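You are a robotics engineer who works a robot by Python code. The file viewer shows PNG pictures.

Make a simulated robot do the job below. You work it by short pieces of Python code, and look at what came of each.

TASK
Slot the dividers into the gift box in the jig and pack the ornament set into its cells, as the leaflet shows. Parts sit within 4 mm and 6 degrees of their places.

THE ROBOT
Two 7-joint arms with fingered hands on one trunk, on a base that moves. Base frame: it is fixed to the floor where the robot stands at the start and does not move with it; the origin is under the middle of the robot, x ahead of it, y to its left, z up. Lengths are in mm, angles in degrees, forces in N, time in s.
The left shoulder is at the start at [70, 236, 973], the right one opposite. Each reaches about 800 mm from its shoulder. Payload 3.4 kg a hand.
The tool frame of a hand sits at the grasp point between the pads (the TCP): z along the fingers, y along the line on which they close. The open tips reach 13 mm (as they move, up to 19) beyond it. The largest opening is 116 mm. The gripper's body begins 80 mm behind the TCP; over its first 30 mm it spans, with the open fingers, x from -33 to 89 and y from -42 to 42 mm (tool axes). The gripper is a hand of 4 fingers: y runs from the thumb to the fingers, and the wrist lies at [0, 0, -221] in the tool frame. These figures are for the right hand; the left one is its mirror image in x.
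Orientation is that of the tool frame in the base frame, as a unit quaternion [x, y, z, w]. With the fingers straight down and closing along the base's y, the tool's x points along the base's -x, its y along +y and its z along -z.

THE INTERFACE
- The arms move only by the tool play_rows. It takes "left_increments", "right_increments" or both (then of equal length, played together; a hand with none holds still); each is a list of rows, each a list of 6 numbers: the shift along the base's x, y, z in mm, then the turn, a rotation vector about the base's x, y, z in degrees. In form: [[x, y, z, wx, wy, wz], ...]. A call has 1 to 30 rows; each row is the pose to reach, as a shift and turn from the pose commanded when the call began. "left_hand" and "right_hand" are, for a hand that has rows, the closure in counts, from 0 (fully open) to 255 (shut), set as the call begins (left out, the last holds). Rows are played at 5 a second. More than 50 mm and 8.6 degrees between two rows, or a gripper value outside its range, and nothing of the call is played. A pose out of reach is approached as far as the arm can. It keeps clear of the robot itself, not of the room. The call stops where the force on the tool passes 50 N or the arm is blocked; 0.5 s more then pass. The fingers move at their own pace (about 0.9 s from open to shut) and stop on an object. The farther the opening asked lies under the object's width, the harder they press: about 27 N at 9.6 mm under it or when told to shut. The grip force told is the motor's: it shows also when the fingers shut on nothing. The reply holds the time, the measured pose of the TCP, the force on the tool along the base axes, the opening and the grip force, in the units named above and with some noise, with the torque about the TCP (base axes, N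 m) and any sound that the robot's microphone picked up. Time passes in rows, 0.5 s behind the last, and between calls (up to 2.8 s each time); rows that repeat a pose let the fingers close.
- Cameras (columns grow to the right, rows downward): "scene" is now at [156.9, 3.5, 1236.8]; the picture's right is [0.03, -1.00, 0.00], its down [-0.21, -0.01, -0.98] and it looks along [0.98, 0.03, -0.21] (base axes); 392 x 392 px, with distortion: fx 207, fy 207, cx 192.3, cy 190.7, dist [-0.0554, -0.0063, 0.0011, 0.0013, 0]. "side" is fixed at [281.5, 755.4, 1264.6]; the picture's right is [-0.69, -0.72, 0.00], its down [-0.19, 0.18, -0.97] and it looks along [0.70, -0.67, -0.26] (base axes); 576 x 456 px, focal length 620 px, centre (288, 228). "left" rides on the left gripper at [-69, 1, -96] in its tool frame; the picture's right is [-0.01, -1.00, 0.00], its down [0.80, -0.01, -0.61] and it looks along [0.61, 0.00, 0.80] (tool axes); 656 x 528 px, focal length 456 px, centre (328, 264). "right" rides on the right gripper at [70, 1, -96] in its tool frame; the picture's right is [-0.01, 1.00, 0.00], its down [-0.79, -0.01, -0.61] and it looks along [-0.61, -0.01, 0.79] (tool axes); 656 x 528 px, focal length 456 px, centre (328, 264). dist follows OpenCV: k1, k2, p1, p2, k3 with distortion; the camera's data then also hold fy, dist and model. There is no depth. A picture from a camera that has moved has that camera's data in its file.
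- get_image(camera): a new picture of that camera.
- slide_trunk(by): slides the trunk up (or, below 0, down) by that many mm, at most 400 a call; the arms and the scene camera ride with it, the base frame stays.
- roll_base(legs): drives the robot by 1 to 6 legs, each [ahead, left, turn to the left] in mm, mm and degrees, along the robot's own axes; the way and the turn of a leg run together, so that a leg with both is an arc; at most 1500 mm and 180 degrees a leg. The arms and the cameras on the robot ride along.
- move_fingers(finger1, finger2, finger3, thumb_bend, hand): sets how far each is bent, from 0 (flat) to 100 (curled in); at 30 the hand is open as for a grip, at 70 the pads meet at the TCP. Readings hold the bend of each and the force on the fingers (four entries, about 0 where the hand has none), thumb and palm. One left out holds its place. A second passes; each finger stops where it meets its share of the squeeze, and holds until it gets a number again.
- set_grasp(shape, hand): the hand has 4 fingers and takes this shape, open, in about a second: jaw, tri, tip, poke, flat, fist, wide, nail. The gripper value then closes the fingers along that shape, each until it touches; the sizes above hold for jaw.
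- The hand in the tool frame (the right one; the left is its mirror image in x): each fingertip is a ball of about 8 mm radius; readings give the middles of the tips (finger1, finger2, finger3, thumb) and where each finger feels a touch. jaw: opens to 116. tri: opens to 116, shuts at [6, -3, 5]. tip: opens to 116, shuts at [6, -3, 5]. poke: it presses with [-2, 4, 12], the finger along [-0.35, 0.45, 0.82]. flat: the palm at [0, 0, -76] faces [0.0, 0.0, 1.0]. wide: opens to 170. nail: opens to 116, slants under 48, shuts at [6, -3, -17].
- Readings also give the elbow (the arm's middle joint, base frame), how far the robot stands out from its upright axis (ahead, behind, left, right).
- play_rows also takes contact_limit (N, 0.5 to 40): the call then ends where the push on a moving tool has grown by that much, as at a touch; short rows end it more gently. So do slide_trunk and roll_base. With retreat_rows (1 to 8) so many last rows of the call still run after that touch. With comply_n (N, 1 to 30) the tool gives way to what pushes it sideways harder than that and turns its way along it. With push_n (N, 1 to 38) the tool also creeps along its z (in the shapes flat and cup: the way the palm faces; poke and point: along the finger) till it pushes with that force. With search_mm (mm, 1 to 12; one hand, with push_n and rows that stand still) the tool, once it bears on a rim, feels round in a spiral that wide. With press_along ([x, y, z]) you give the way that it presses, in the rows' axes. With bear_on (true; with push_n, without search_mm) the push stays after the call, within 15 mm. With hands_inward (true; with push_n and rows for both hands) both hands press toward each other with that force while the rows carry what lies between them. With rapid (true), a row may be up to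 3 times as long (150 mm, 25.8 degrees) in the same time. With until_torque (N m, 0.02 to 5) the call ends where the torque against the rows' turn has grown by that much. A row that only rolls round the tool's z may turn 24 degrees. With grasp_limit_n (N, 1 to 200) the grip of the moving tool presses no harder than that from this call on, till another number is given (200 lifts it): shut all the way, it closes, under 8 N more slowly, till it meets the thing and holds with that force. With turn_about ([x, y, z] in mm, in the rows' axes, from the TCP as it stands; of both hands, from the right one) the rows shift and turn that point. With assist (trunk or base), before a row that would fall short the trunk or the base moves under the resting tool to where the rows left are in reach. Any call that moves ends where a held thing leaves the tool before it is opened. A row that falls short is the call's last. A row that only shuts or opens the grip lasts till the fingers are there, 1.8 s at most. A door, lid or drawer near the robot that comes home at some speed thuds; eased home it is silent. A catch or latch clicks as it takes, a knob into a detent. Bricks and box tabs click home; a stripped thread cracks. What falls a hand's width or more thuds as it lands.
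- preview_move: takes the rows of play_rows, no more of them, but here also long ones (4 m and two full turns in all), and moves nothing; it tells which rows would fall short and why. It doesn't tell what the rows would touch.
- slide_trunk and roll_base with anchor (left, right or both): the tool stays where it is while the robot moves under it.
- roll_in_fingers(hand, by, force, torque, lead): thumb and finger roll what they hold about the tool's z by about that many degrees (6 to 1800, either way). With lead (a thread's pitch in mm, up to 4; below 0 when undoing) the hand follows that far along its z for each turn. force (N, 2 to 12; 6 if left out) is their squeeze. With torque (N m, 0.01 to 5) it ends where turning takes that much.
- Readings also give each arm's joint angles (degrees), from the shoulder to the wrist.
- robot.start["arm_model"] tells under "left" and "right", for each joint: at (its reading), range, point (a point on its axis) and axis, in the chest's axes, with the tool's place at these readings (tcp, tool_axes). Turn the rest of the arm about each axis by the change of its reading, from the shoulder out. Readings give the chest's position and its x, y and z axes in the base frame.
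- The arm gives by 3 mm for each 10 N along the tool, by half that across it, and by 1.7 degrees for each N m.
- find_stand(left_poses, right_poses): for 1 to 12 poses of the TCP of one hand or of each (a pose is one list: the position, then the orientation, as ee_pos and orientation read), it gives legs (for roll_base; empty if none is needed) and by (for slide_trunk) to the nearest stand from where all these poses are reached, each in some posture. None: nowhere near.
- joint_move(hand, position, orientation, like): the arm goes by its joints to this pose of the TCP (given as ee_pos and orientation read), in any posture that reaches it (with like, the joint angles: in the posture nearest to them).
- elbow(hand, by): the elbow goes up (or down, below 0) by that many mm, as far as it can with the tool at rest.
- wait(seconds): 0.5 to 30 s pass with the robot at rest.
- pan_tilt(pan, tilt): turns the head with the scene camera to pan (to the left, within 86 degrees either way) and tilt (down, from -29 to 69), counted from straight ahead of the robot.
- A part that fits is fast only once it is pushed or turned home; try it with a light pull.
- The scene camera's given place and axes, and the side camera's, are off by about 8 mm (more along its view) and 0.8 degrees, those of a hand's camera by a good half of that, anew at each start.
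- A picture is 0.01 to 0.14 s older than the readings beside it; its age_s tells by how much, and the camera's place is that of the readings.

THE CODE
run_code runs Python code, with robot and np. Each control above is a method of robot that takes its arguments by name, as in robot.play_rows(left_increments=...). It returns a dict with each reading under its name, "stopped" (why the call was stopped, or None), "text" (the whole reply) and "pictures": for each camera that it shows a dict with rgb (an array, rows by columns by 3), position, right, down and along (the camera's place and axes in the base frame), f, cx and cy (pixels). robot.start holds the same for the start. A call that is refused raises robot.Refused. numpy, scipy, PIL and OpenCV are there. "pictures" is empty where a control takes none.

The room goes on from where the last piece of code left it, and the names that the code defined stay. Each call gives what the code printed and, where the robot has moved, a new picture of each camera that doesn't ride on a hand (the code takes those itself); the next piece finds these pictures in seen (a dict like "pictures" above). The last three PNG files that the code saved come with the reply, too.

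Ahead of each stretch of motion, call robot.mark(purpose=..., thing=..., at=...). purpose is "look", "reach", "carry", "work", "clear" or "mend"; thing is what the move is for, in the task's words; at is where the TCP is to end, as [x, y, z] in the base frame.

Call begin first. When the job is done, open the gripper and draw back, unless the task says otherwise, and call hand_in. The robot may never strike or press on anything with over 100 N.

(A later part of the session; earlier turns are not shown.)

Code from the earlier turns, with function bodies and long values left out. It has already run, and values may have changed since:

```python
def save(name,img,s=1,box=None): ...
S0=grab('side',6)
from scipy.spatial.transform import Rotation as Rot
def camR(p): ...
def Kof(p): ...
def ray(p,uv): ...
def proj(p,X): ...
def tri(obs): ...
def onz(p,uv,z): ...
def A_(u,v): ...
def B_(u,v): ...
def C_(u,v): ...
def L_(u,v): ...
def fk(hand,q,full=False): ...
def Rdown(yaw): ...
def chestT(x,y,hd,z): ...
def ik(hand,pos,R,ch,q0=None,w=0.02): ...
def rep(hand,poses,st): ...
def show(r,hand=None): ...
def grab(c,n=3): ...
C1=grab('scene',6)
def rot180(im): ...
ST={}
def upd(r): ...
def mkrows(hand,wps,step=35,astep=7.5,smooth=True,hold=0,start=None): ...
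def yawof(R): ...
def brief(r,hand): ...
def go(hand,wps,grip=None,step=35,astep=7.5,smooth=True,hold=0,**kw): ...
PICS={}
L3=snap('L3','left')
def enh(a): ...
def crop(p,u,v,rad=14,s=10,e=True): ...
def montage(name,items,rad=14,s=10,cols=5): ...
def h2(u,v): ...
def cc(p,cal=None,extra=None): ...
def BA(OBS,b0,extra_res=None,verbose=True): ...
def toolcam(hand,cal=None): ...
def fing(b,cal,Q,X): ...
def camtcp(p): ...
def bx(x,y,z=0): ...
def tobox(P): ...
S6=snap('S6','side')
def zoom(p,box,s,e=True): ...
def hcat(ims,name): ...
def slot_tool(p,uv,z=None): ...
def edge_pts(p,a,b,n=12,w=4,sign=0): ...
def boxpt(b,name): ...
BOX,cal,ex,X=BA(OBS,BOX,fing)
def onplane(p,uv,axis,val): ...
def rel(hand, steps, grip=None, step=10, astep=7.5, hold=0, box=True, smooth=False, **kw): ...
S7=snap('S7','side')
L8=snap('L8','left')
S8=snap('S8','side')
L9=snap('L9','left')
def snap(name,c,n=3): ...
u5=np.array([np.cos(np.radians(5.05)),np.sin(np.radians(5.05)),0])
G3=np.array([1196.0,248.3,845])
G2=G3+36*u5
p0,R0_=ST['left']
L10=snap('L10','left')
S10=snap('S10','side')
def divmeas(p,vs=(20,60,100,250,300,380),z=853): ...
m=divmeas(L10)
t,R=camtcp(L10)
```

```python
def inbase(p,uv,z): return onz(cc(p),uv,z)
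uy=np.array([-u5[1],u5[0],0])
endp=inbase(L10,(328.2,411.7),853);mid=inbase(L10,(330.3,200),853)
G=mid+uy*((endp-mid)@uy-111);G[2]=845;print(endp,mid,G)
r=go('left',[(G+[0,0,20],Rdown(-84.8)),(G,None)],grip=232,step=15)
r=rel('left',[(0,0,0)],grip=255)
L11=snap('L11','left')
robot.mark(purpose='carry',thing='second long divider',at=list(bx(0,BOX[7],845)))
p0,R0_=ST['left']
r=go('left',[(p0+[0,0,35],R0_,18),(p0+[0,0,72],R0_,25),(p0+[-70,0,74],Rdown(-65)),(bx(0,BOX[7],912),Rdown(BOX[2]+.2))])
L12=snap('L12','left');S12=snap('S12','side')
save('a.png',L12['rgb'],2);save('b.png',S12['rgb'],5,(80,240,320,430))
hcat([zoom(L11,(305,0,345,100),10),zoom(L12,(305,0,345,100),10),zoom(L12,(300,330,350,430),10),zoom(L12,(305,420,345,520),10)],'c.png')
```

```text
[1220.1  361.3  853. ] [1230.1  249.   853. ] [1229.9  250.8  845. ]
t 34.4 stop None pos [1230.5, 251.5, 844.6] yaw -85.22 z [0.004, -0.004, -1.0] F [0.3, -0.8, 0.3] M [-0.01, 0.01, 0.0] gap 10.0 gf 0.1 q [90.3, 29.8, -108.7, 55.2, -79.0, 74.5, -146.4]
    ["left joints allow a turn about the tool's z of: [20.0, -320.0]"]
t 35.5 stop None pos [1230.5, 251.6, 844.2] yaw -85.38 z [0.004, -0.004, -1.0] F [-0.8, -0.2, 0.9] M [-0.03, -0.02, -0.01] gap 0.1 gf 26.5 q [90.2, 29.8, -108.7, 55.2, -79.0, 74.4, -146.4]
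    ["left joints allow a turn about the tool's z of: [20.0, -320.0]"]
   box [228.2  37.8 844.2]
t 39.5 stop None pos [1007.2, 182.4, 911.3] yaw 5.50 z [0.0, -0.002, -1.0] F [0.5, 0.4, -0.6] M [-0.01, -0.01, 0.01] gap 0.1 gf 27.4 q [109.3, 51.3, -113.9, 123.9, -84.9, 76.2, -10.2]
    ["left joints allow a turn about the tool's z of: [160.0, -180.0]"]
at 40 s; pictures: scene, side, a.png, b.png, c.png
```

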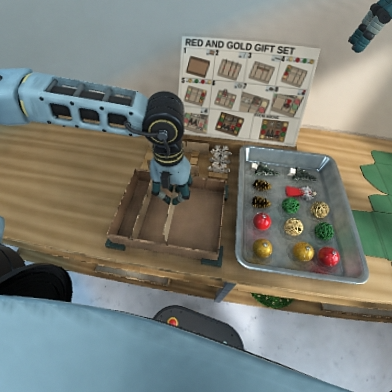

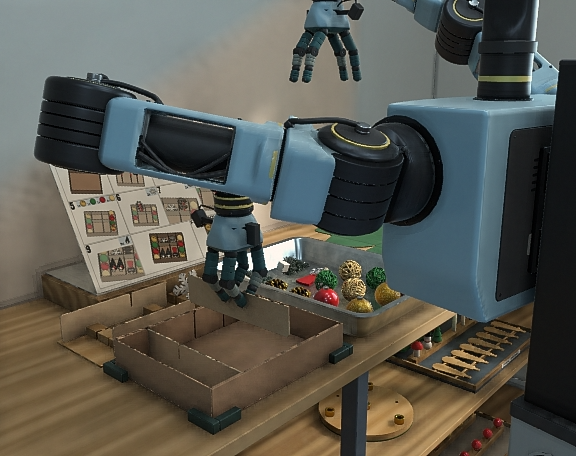

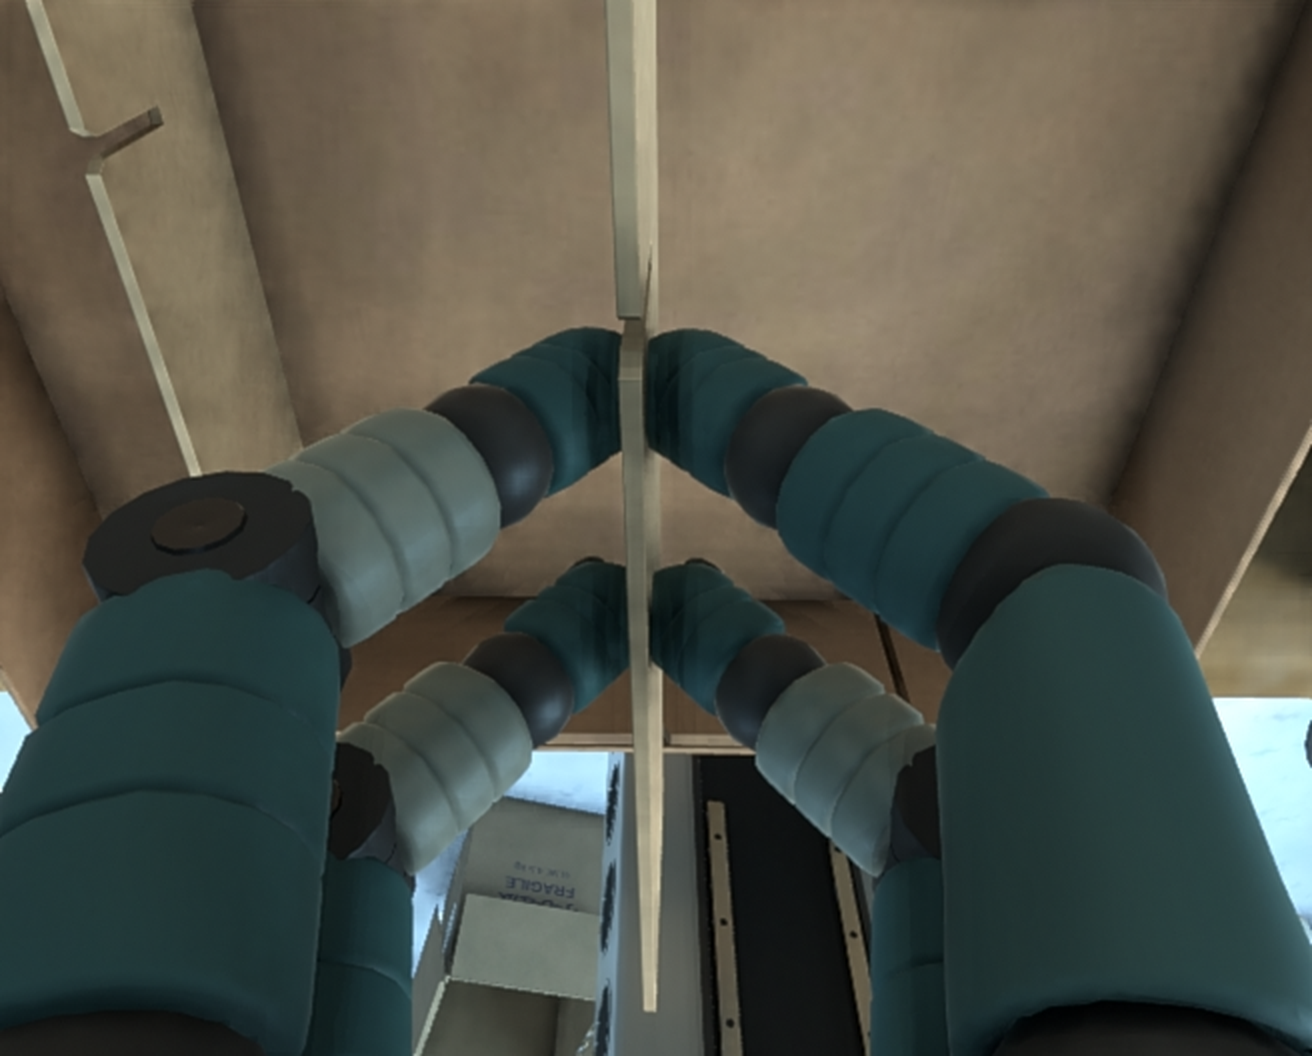

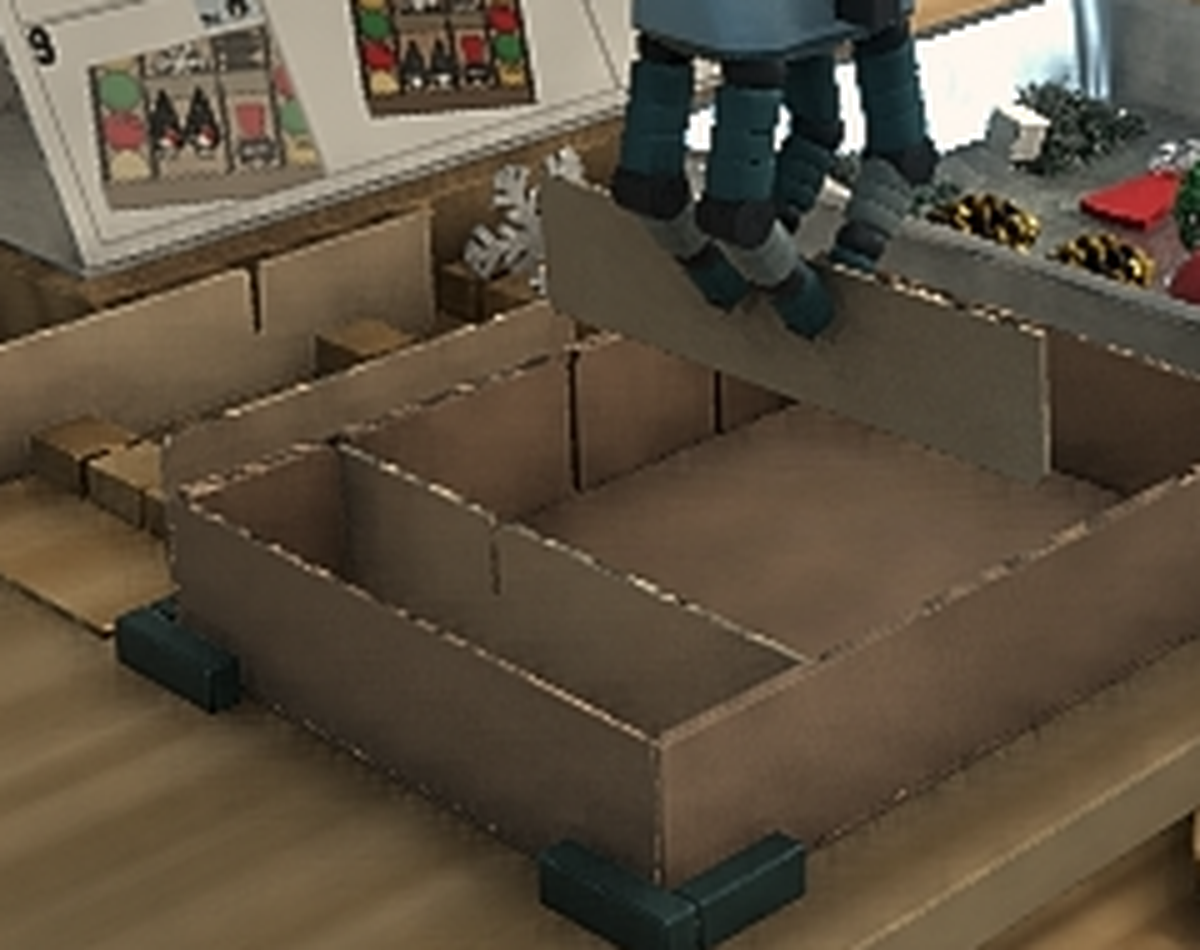

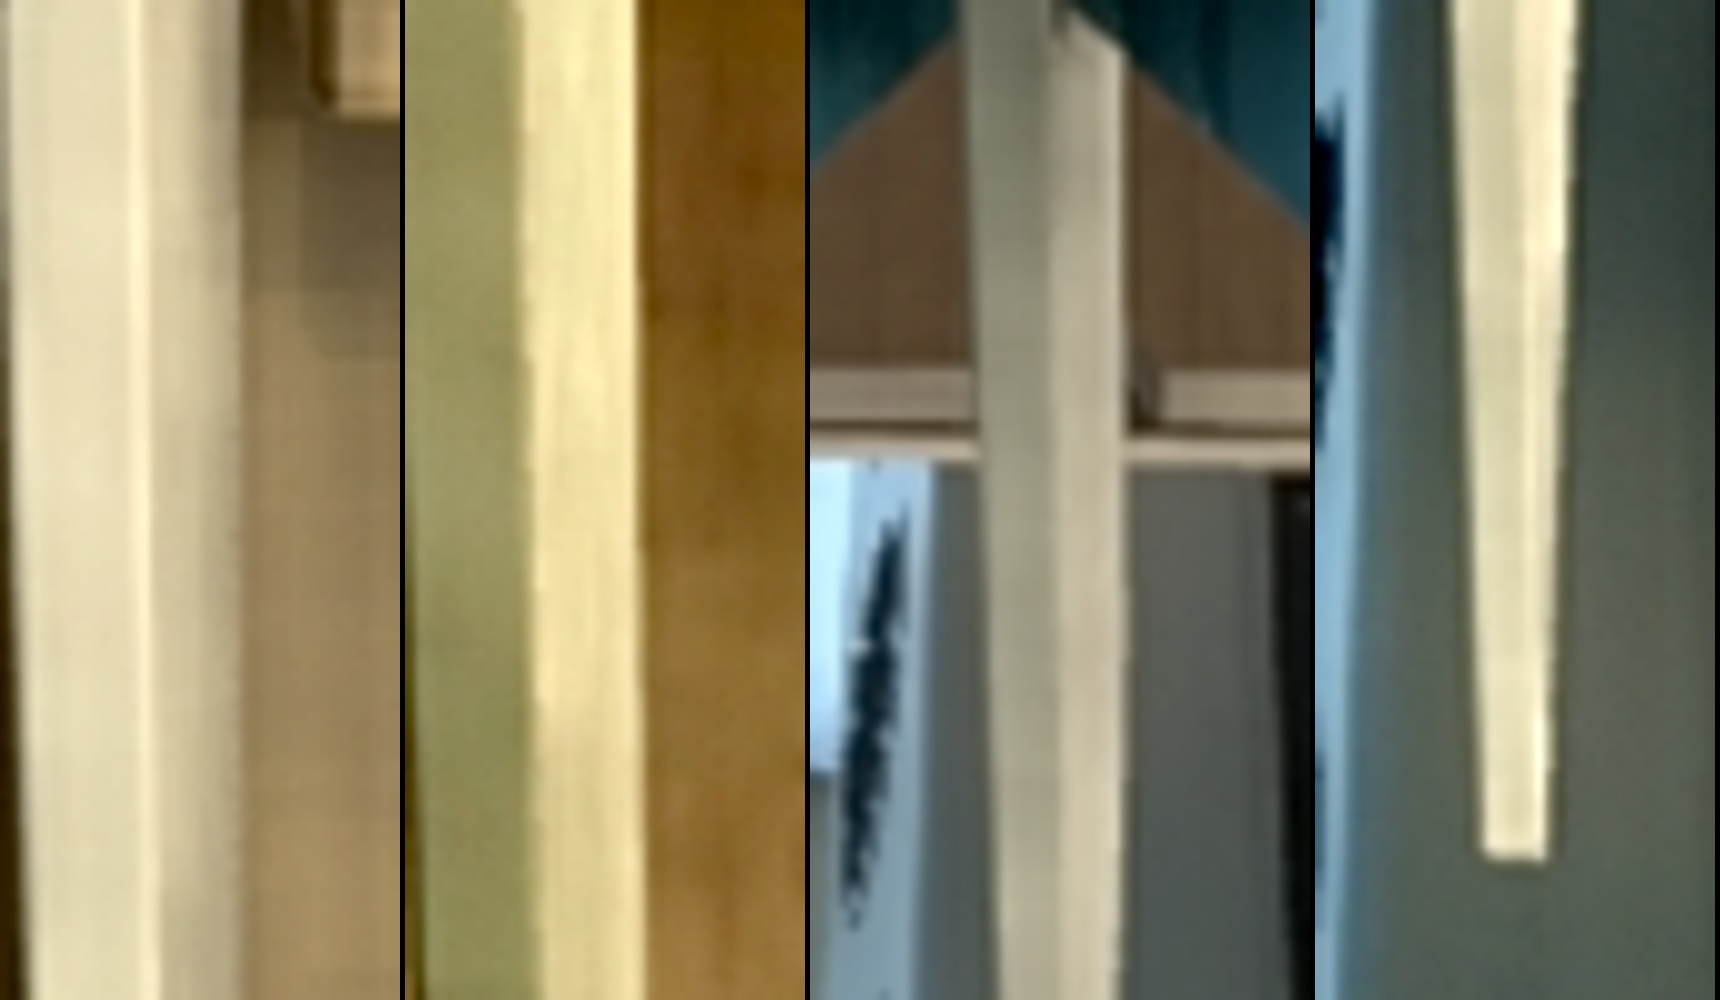

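```python
def wallfit(p,segs,z=None):
    c=cc(p);e=np.vstack([edge_pts(p,a,b,n,3) for a,b,n in segs]);E=np.array([onz(c,q,BOX[3] if z is None else z) for q in e]);E=tobox(E)
    k=np.polyfit(E[:,1],E[:,0],1);print('wall x',E[:,0],'y',E[:,1],'dyaw %.2f'%-np.degrees(k[0]));return -np.degrees(k[0]),k[1]
def divfit(p,top,bot,endv,ztop=-8.8,H=50):
    tc=toolcam('left');t,R=camtcp(p)
    T=np.array([onz(tc,uv,ztop) for uv in top]);B=np.array([onz(tc,uv,ztop+H) for uv in bot])
    kt=np.polyfit(T[:,0],T[:,1],1);kb=np.polyfit(B[:,0],B[:,1],1);xe=onz(tc,(top[-1][0],endv),ztop)[0]
    print('top',kt.round(4).tolist(),'bot',kb.round(4).tolist(),'end x',xe)
    return kt,kb,xe
def plan_ins(p,kt,kb,xe,slot_uv,dyaw,side=+1.3,ztop=-8.8,H=50,Lh=111):
    t,R=camtcp(p);k=(kt[0]+kb[0])/2
    xs=[xe,xe-2*Lh];xm=30
    T=tobox(np.array([t+R.apply([x,np.polyval(kt,xm)+k*(x-xm),ztop]) for x in xs]));B=tobox(np.array([t+R.apply([x,np.polyval(kb,xm)+side+k*(x-xm),ztop+H]) for x in xs]))
    s=tobox(onz(cc(p),slot_uv,BOX[3]));sf=s+220.4*np.array([np.cos(np.radians(dyaw)),np.sin(np.radians(dyaw)),0])
    print('tcp',tobox(t));print('top near/far',T[0],T[1]);print('bot near/far',B[0],B[1]);print('slots',s,sf)
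    rz=dyaw-np.degrees(np.arctan2(T[1,1]-T[0,1],T[1,0]-T[0,0]));rx=-np.degrees(np.arctan2(B[:,1].mean()-T[:,1].mean(),H))
    Rc=Rot.from_rotvec([rx,0,rz],degrees=True);tb=tobox(t);Bm=tb+Rc.apply(B.mean(0)-tb)
    d=(s+sf)/2-Bm;print('rx %.2f rz %.2f'%(rx,rz),'shift',d);return rx,rz,d
dy_,x0=wallfit(L12,[((268,375.3),(300,375.3),5),((348,375.8),(378,376),5)])
c=cc(L12)
for a,b in(((19,8),(37,58)),((47,95),(97,232))):
    e=edge_pts(L12,a,b,4,3,-1);print(tobox(np.array([onz(c,q,852) for q in e]))[:,:2].T)
e=edge_pts(L12,(655,218),(603,320),6,3,1);print(tobox(np.array([onz(c,q,BOX[3]) for q in e]))[:,:2].T)
kt,kb,xe=divfit(L12,[(309.9,2),(312.6,98),(319.2,332),(322,430),(324.7,505)],[(327.7,2),(328.4,98),(331,340),(331.3,385)],505.5)
plan_ins(L12,kt,kb,xe,(325.9,369.3),dy_)
cs=cc(S12);t,R=camtcp(L12)
```

```text
wall x [-114.1 -114.1 -113.5 -114.4 -114.4 -115.2 -115.3 -115.4 -115.5 -113.7] y [ 16.   11.9   7.8   3.7  -0.4 -25.1 -28.9 -32.8 -36.7 -40.4] dyaw -1.10
[[50.1 45.6 40.9 36. ]
 [80.6 80.6 80.5 80.5]]
[[ 24.6   8.6  -9.5 -30.1]
 [ 81.1  81.1  81.2  81. ]]
[[ -19.4  -29.3  -39.4  -50.3  -61.9  -74.3]
 [-141.8 -142.4 -142.3 -142.2 -142.1 -141.9]]
top [-0.0103, 0.9575] bot [-0.0114, -1.9911] end x 114.49304438169875
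tcp [ -0.2 -12.  911.3]
top near/far [-114.7  -13.3  920.1] [107.2  -8.8 920.2]
bot near/far [-114.7  -15.1  870.1] [107.3 -10.6 870.2]
slots [-109.7  -13.7  854.9] [110.6 -17.9 854.9]
rx 2.08 rz -2.25 shift [  4.1  -4.5 -15.2]
at 40 s; pictures: none, as the robot has not moved
```

```python
dy_,x0=wallfit(L12,[((268,366.3),(308,366.3),6),((340,366.8),(374,367),6)])
print(plan_ins(L12,kt,kb,111.3,(325.9,369.3),-0.35))
cs=cc(S12)
print('far slots seen from side, S0 vs S12')
def darkline(p,a,b):
    g=p['rgb'].astype(float).mean(2);out=[]
    for v in range(a[1],b[1]):
        u0=int(round(a[0]+(b[0]-a[0])*(v-a[1])/(b[1]-a[1])));seg=g[v,u0-3:u0+4];w=np.clip(np.median(seg)*.9-seg,0,None);out.append(u0-3+(w*np.arange(7)).sum()/max(w.sum(),1e-6))
    return np.mean(out)
for p in(S0,S6,S7,S8,S10,S12): print(round(darkline(p,(194,314),(195,330)),2),round(darkline(p,(222,316),(223,324)),2),round(darkline(p,(212,394),(212,410)),2))
```

```text
wall x [-106.1 -109.5 -107.6 -107.6 -107.6 -107.6 -107.7 -107.7 -107.7 -107.8 -109.6 -107.6] y [ 15.5  11.6   7.5   3.5  -0.6  -4.6 -20.8 -24.2 -27.6 -31.1 -34.6 -37.9] dyaw -0.64
tcp [ -0.2 -12.  911.3]
top near/far [-111.5  -13.2  920.1] [110.4  -8.8 920.2]
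bot near/far [-111.5  -15.   870.1] [110.5 -10.6 870.2]
slots [-109.7  -13.7  854.9] [110.7 -15.  854.9]
rx 2.08 rz -1.50 shift [  1.   -3.  -15.2]
(np.float64(2.0846574843217778), np.float64(-1.4979235062812117), array([  1. ,  -3. , -15.2]))
far slots seen from side, S0 vs S12
193.63 222.37 210.32
192.75 220.41 210.29
193.61 222.85 210.26
194.65 222.75 209.72
194.18 223.16 209.75
194.17 223.11 209.75
at 40 s; pictures: none, as the robot has not moved
```

```python
c_=(2.0,-.28,-1.5)
r=rel('left',[(1,-2.9,-6)+c_,(1,-2.9,-30)+c_],step=6,astep=1.5,contact_limit=4)
L13=snap('L13','left');S13=snap('S13','side')
save('a.png',L13['rgb'],2);save('b.png',S13['rgb'],5,(80,240,320,430))
```

```text
t 41.4 stop None pos [1009.5, 179.3, 881.5] yaw 4.13 z [-0.001, 0.032, -0.999] F [0.3, 0.2, 0.5] M [0.0, 0.01, -0.02] gap 0.1 gf 27.0 q [105.5, 47.7, -115.9, 121.7, -88.9, 74.3, -9.5]
    ["left joints allow a turn about the tool's z of: [160.0, -180.0]"]
   box [  1.7 -14.9 881.5]
at 41 s; pictures: scene, side, a.png, b.png
```

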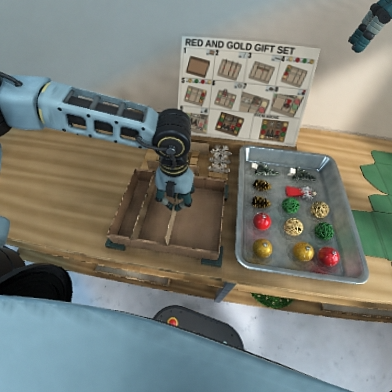

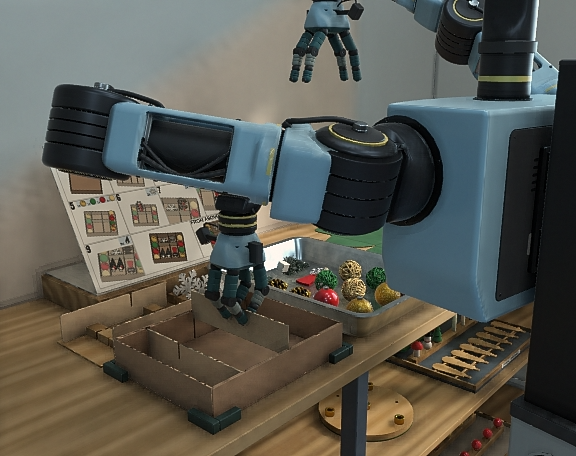

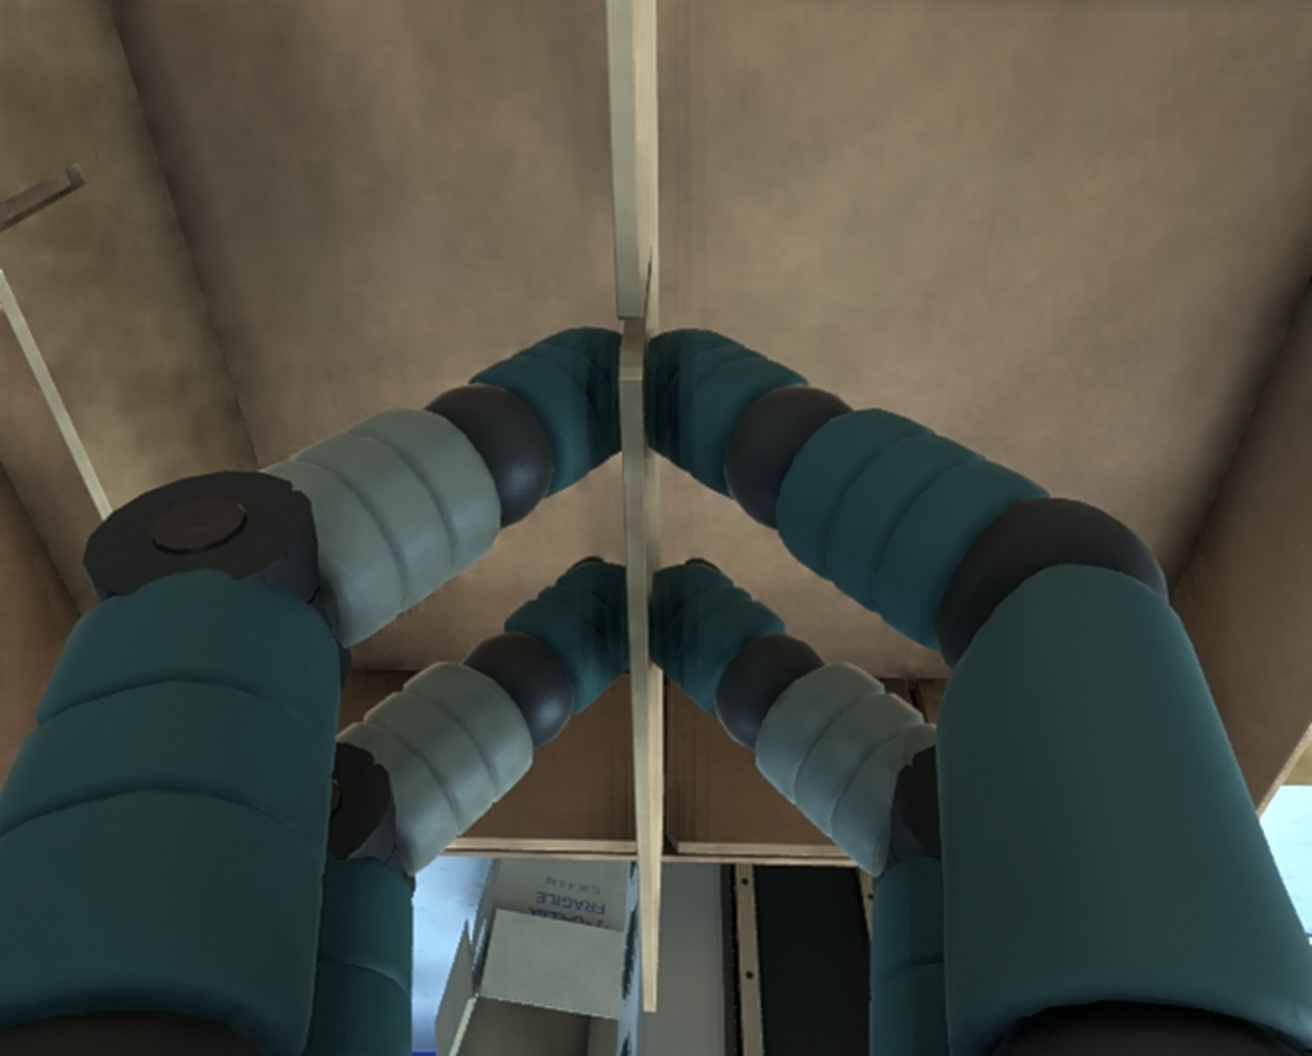

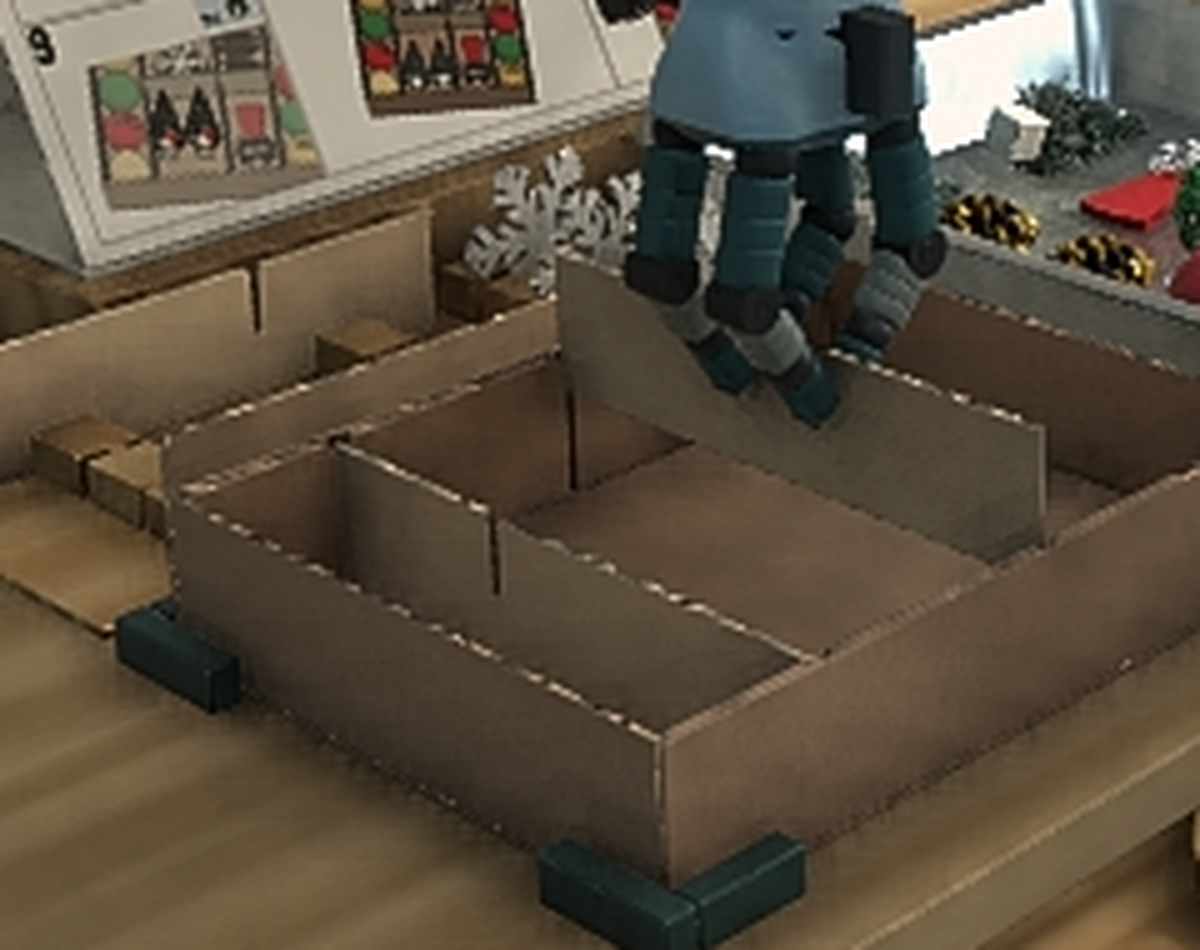

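```python
robot.mark(purpose='work',thing='second long divider',at=list(bx(0,BOX[7],842)))
r=rel('left',[(-.5,0,-35),(-.5,0,-38),(-.5,0,-41),(-.5,0,-43)],step=5,contact_limit=5)
L14=snap('L14','left');S14=snap('S14','side')
hcat([zoom(L14,(290,458,360,528),10),zoom(S14,(170,270,330,400),6)],'a.png')
```

```text
t 44.1 stop stopped in row 9 (left hand): the force on the tool changed by as much as was asked; the commanded pose now lies on the row's line, as far along as the tool got pos [1007.4, 178.5, 841.5] yaw 3.90 z [-0.003, 0.032, -0.999] F [0.0, 0.2, -0.1] M [0.02, -0.01, 0.08] gap 0.1 gf 27.1 q [100.7, 46.1, -118.2, 120.0, -94.3, 70.5, -8.4]
    ["left joints allow a turn about the tool's z of: [160.0, -180.0]", "stopped in row 9 (left hand): the force on the tool changed by as much as was asked; the commanded pose now lies on the row's line, as far along as the tool got"]
   box [ -0.5 -15.5 841.5]
at 44 s; pictures: scene, side, a.png
```

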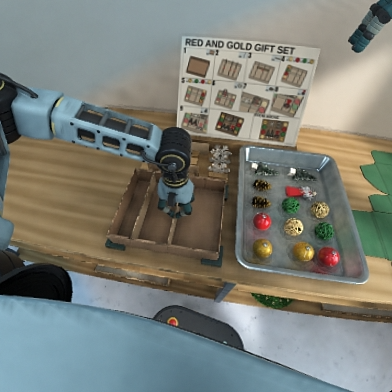

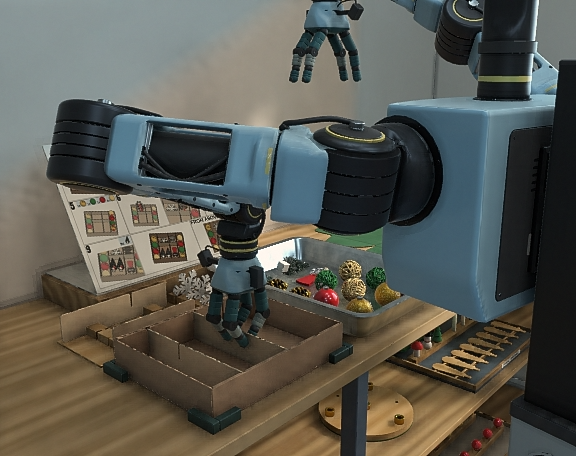

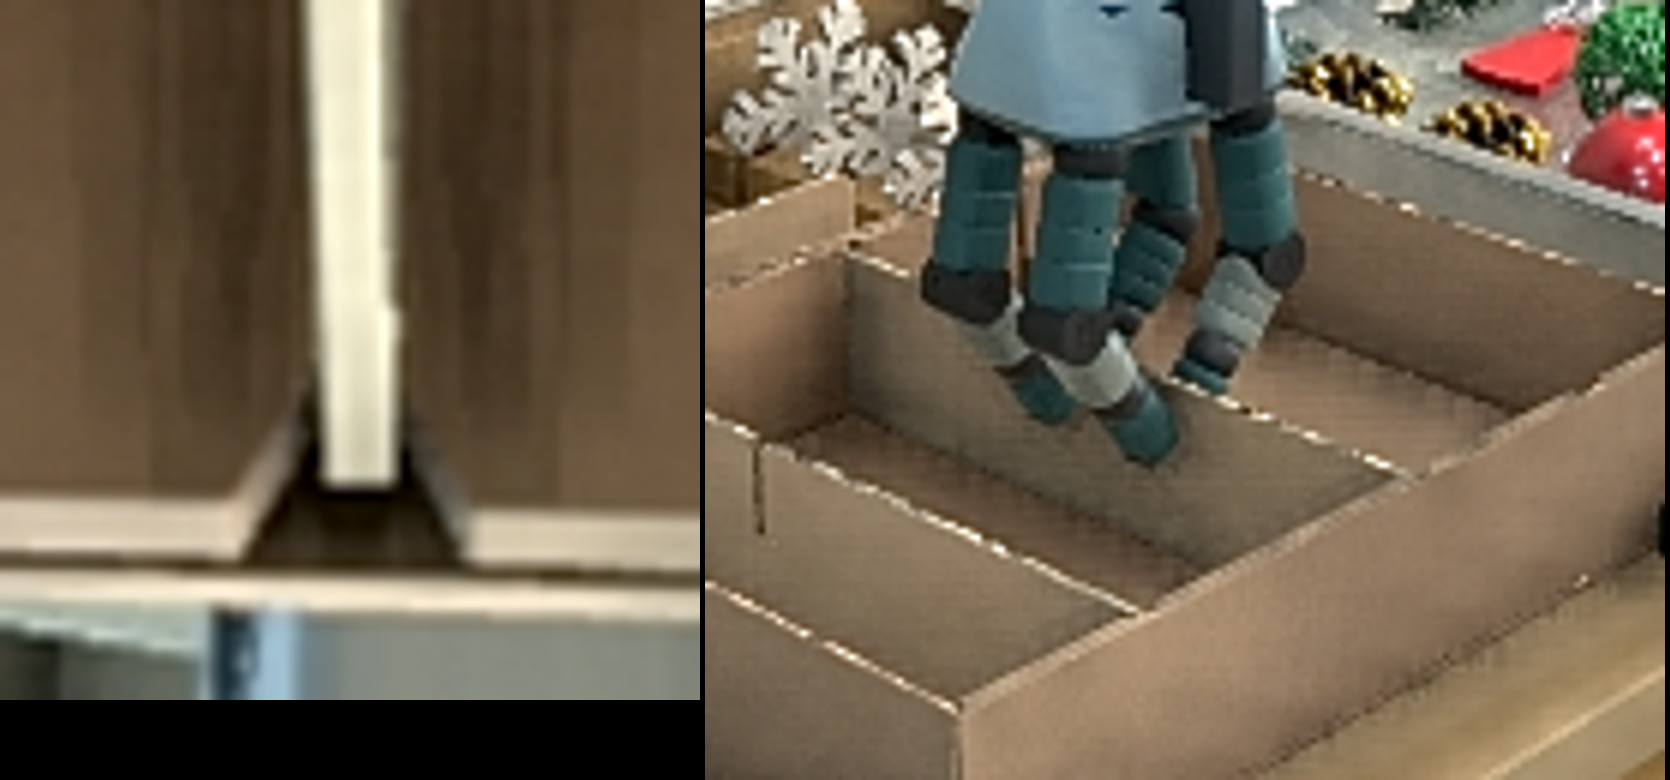

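```python
Xl,e=tri([(cc(L3),h2(128,243)),(cc(S0),L_(337,899))]);print('leaflet BL',Xl,e)
print([onz(cc(L10),uv,Xl[2]) for uv in(h2(52,0),h2(203,460))])
XT,e=tri([(cc(C1),(95+437/5-.4,25+57/5-.4)),(cc(S0),L_(62,152))]);print('TL',XT,e)
print('plinth',tri([(cc(L3),h2(215,266)),(cc(S0),A_(262,235))]))
G1=np.array([1229.9,250.8,845])+36*u5
p0,R0_=ST['left']
wps=[(p0+[0,0,40],R0_,22),(p0+[50,15,65],Rdown(-10)),(G1+[-30,0,65],Rdown(-76)),(G1+[0,0,40],Rdown(-84.9)),(G1,None)]
print(robot.preview_move(left_increments=mkrows('left',wps))['text'])
```

```text
leaflet BL [1305.8  272.2  853.3] [np.float64(0.9922920608301535), np.float64(0.9922920608302176)]
[array([1309.7,  200.4,  853.3]), array([1305. ,  267.1,  853.3])]
TL [1440.3  291.4 1116.6] [np.float64(2.9459483916486144), np.float64(2.945948391649098)]
plinth (array([1286.2,  278.8,  854.7]), [np.float64(4.158388577967816), np.float64(4.1583885779678775)])
every row is in reach
left fingertips at the last pose, as now bent (base frame): [[1274.0, 236.0, 841.0], [1270.0, 274.0, 841.0], [1258.0, 273.0, 841.0], [1263.0, 235.0, 842.0]]
at 44 s; pictures: scene, side
```

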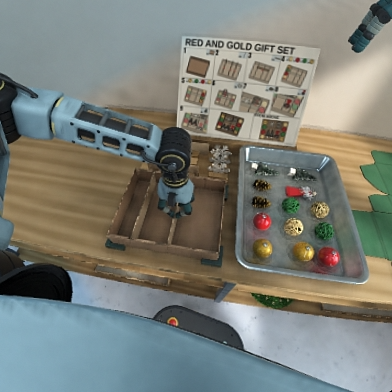

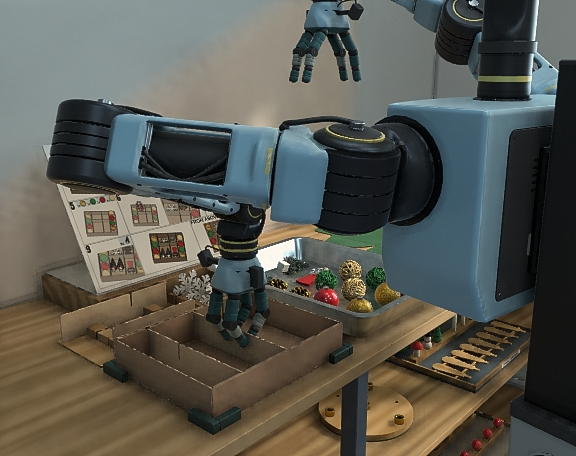

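```python
tc=toolcam('left')
def onx(p,uv,x):
    o,d=ray(p,uv);return o+d*(x-o[0])/d[0]
def sph(uv,rpx):
    X=onx(tc,uv,-19);dist=np.linalg.norm(X-tc['position']);dep=(X-tc['position'])@tc['along'];return X,round(rpx/456*dep*dep/dist,1)
print('gap20 tip',sph(h2(487,385),32),'dip',sph(h2(385,455),35),'thumb tip',sph(h2(793,385),32),'thumb dip',sph(h2(897,457),35),'pip',sph(h2(1155,628),62))
print('shut dip',sph(h2(497,455),35),sph(h2(808,457),35),'pip',sph(h2(1072,610),58))
print('open: tip',sph(h2(1187,388),38))
hcat([zoom(L10,(0,0,220,300),3.5),zoom(L3,(0,0,200,200),4)],'a.png')
def planeline(obs):
    # line along box y: find (x,z) in box axes
    A=[];b=[]
    for p,uv in obs:
        o,d=ray(cc(p),uv);ob=tobox(o);db=tobox(o+d)-ob;n=np.array([db[2],-db[0]]);n/=np.linalg.norm(n);A.append(n);b.append(n@ob[[0,2]])
    return np.linalg.lstsq(np.array(A),np.array(b),rcond=None)[0]
print('plinth',planeline([(L3,h2(150,60)),(L3,h2(215,264)),(L10,h2(222,130)),(L10,h2(288,400))]))
print('leaflet',planeline([(L3,h2(62,70)),(L3,h2(127,240)),(L10,h2(52,0)),(L10,h2(203,460))]))
print('d1',tobox(G1))
```

```text
gap20 tip (array([-19. ,  19.3,   3.8]), np.float64(7.6)) dip (array([-19. ,  28.1, -12.2]), np.float64(7.3)) thumb tip (array([-19. , -18.3,   3.9]), np.float64(7.7)) thumb dip (array([-19. , -27.7, -12.6]), np.float64(7.3)) pip (array([-19. , -43.9, -39.5]), np.float64(9.2))
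shut dip (array([-19. ,  15.9, -12.2]), np.float64(7.5)) (array([-19. , -18. , -12.6]), np.float64(7.5)) pip (array([-19. , -37.7, -37.3]), np.float64(9.2))
open: tip (array([-19. , -66.5,   3.2]), np.float64(8.0))
plinth [312.5 794.8]
leaflet [ 212.2 1011.2]
d1 [263.5  37.  845. ]
at 44 s; pictures: a.png
```

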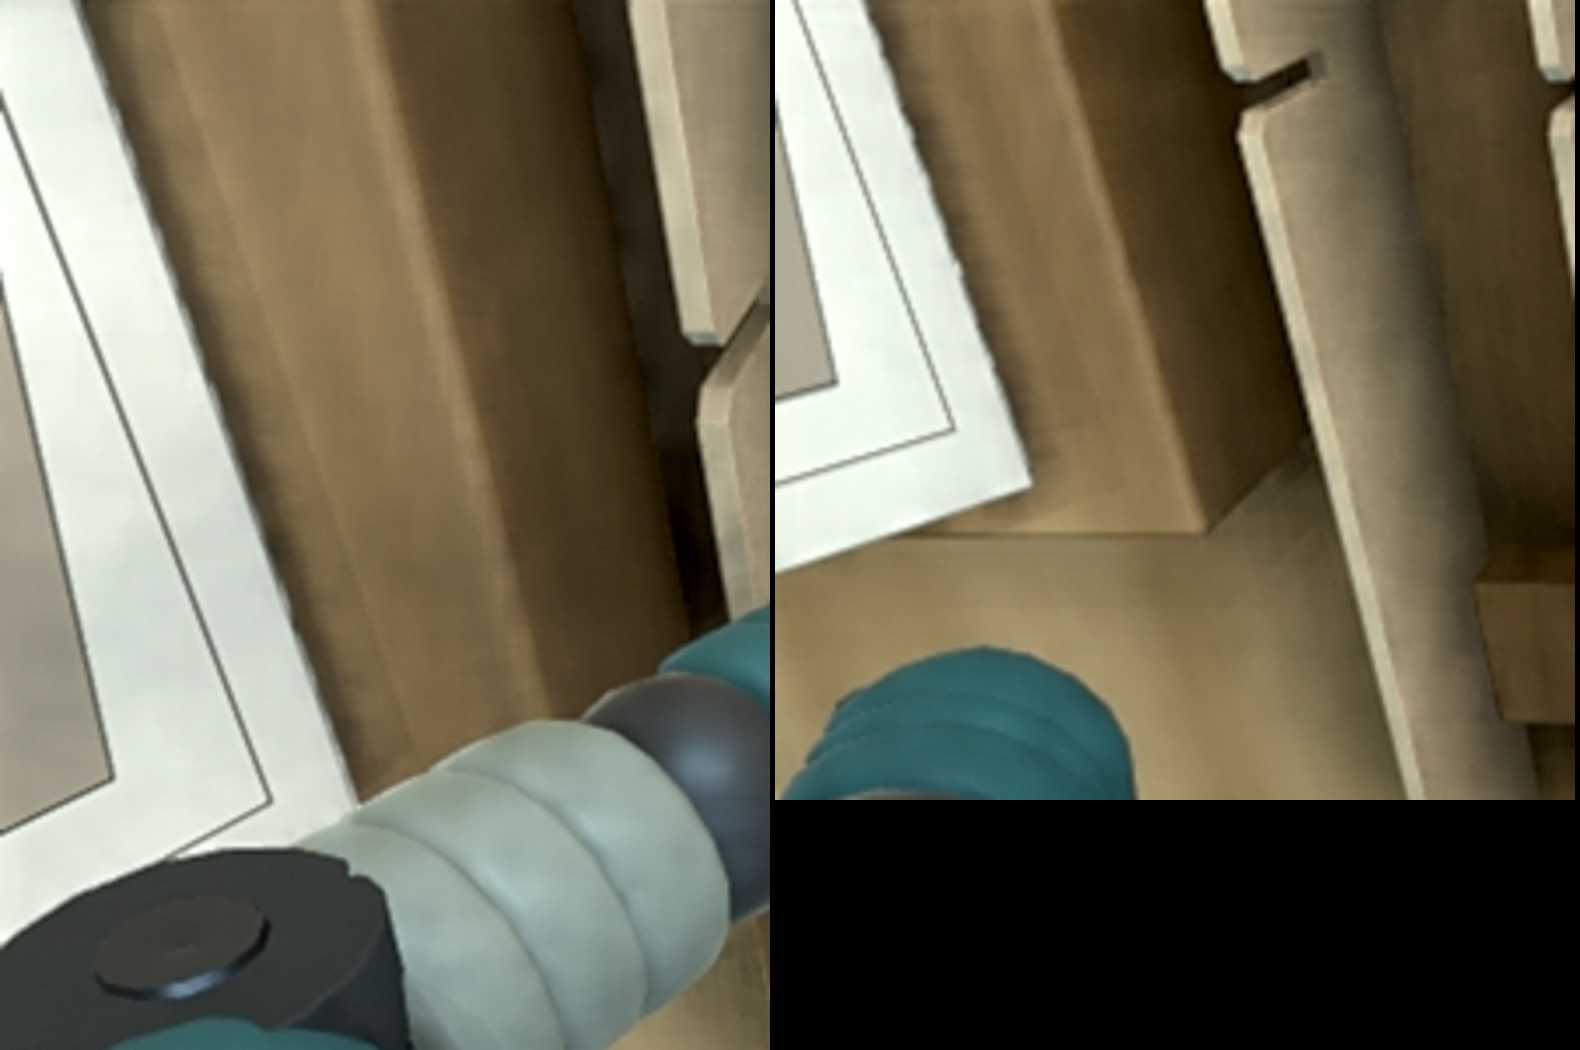

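```python
c=cc(L10)
ft=tobox(onz(c,(605/3.5,250/3.5),802));print('foot',ft,tobox(onz(cc(L3),(535/4,440/4),802)))
print('top',onplane(c,(412/3.5,200/3.5),0,ft[0]),onplane(cc(L3),(107.5,133),0,ft[0]))
print('leaflet edge',[tobox(onz(c,h2(203,460),z)) for z in(840,845,850,855)])
print('d1 top',tobox(onz(c,(668/3.5,200/3.5),853)))
```

```text
foot [286.2   9.5 802. ] [287.7  62.  802. ]
top [286.2  -5.8 847.3] [286.2  59.7 847. ]
leaflet edge [array([311.5,  55.3, 840. ]), array([308.6,  52. , 845. ]), array([305.7,  48.8, 850. ]), array([302.8,  45.5, 855. ])]
d1 top [264.6  -7.2 853. ]
at 44 s; pictures: none, as the robot has not moved
```

```python
G1=bx(264.3,37+57,845)
robot.mark(purpose='clear',thing='second long divider',at=list(ST['left'][0]+[0,0,40]))
p0,R0_=ST['left']
r=go('left',[(p0+[0,0,1],R0_,1),(p0+[0,0,40],R0_,22)],grip=220,smooth=False)
robot.mark(purpose='reach',thing='third long divider',at=list(G1))
r=go('left',[(ST['left'][0]+[45,20,25],Rdown(-8)),(G1+[-30,-5,62],Rdown(-76)),(G1+[0,0,40],Rdown(-84.9))])
L15=snap('L15','left')
m=divmeas(L15,(20,60,100,140,250));print(np.array(m))
t,R=camtcp(L15);print(np.array([R.inv().apply(onz(cc(L15),q[:2],853)-t) for q in m]))
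save('a.png',L15['rgb'],2)
```

```text
t 45.9 stop None pos [1006.3, 178.2, 881.8] yaw 3.67 z [0.001, 0.032, -0.999] F [0.4, 0.9, -1.2] M [0.01, -0.02, -0.06] gap 14.8 gf 0.0 q [104.7, 48.0, -114.8, 122.1, -89.4, 75.0, -9.5]
    ["left joints allow a turn about the tool's z of: [160.0, -180.0]"]
t 49.4 stop None pos [1264.3, 311.2, 885.0] yaw -84.73 z [0.003, 0.0, -1.0] F [1.0, -0.1, 0.6] M [0.0, 0.04, 0.04] gap 14.8 gf 0.1 q [90.3, 26.1, -104.8, 35.4, -78.0, 81.6, -161.4]
    ["left joints allow a turn about the tool's z of: [10.0, -330.0]"]
[[336.   20.   10. ]
 [335.8  60.    9.6]
 [334.9 100.    9.7]
 [334.2 140.    8.6]
 [332.6 250.    6.8]]
[[-52.5  -3.5  32. ]
 [-43.   -3.5  32. ]
 [-32.6  -3.4  32.1]
 [-21.1  -3.3  32.1]
 [ 18.4  -3.1  32.2]]
at 49 s; pictures: scene, side, a.png
```

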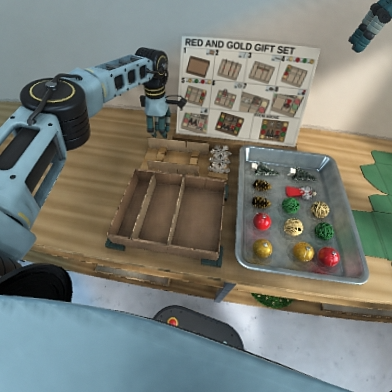

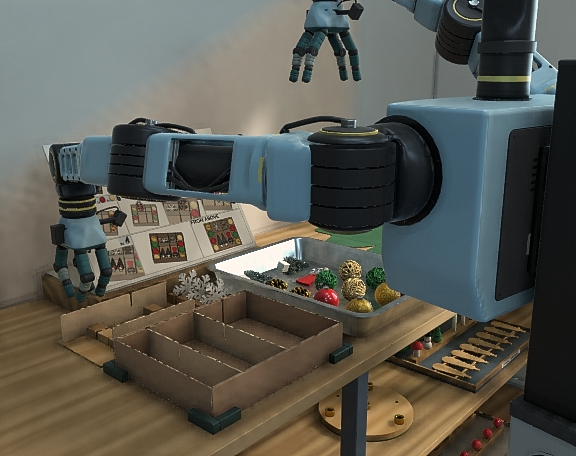

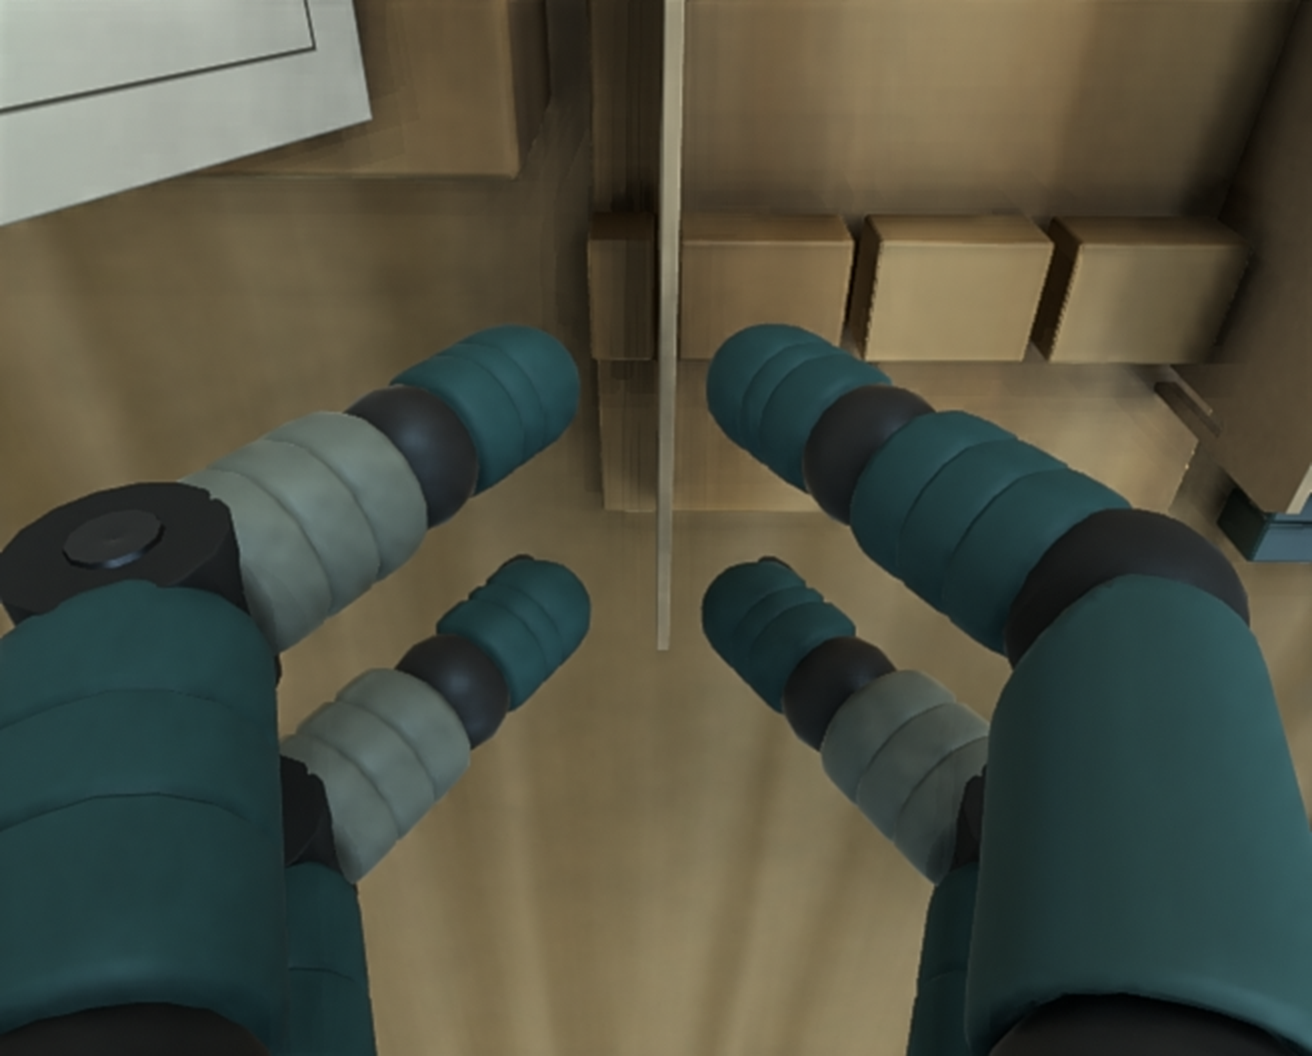

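```python
endp=inbase(L15,(331.6,324.3),853);mid=inbase(L15,(333.3,200),853)
G=mid+uy*((endp-mid)@uy-53);G[2]=845;print(endp,mid,G,tobox(G),tobox(inbase(L15,(258,88),847)))
r=go('left',[(G+[0,0,20],Rdown(-84.9)),(G,None)],grip=230,step=15)
r=rel('left',[(0,0,0)],grip=255)
L16=snap('L16','left')
off=(endp-ST['left'][0])@uy;print('end offset',off)
robot.mark(purpose='carry',thing='third long divider',at=list(bx(-110.5+off,BOX[8],845)))
p0,R0_=ST['left']
r=go('left',[(p0+[0,0,35],R0_,18),(p0+[-4,0,74],R0_,25),(p0+[-90,-25,80],Rdown(-62)),(p0+[-230,-140,78],Rdown(-10)),(bx(-110.5+off,BOX[8],912),Rdown(BOX[2]))])
L17=snap('L17','left');S17=snap('S17','side')
save('a.png',L17['rgb'],2);save('b.png',S17['rgb'],5,(110,240,350,430))
hcat([zoom(L16,(300,0,345,100),10),zoom(L17,(300,0,345,100),10),zoom(L17,(295,220,350,320),10),zoom(L17,(300,300,345,400),10)],'c.png')
```

```text
[1256.5  364.4  853. ] [1261.5  309.3  853. ] [1261.3  311.6  845. ] [264.1  94.8 845. ] [286.   59.7 847. ]
t 50.9 stop None pos [1261.1, 313.4, 844.0] yaw -84.81 z [-0.001, -0.001, -1.0] F [0.5, 0.6, 0.0] M [0.01, -0.02, 0.0] gap 11.0 gf 0.0 q [85.7, 25.0, -104.6, 32.7, -78.2, 77.7, -163.1]
    ["left joints allow a turn about the tool's z of: [10.0, -340.0]"]
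t 52.9 stop None pos [1259.8, 312.6, 844.8] yaw -84.89 z [0.001, -0.001, -1.0] F [-0.8, 0.3, 0.2] M [-0.01, -0.03, -0.01] gap 0.0 gf 26.6 q [85.9, 25.6, -104.7, 34.0, -78.3, 77.6, -162.5]
    ["left joints allow a turn about the tool's z of: [10.0, -340.0]"]
   box [262.7  96.  844.8]
end offset 52.248889853221335
t 57.9 stop None pos [955.5, 106.3, 912.8] yaw 4.93 z [-0.002, -0.0, -1.0] F [0.0, 0.6, 0.2] M [-0.01, -0.01, -0.01] gap 0.0 gf 26.8 q [107.9, 36.6, -110.1, 126.8, -83.7, 74.2, 6.8]
    ["left joints allow a turn about the tool's z of: [180.0, -190.0]"]
at 58 s; pictures: scene, side, a.png, b.png, c.png
```

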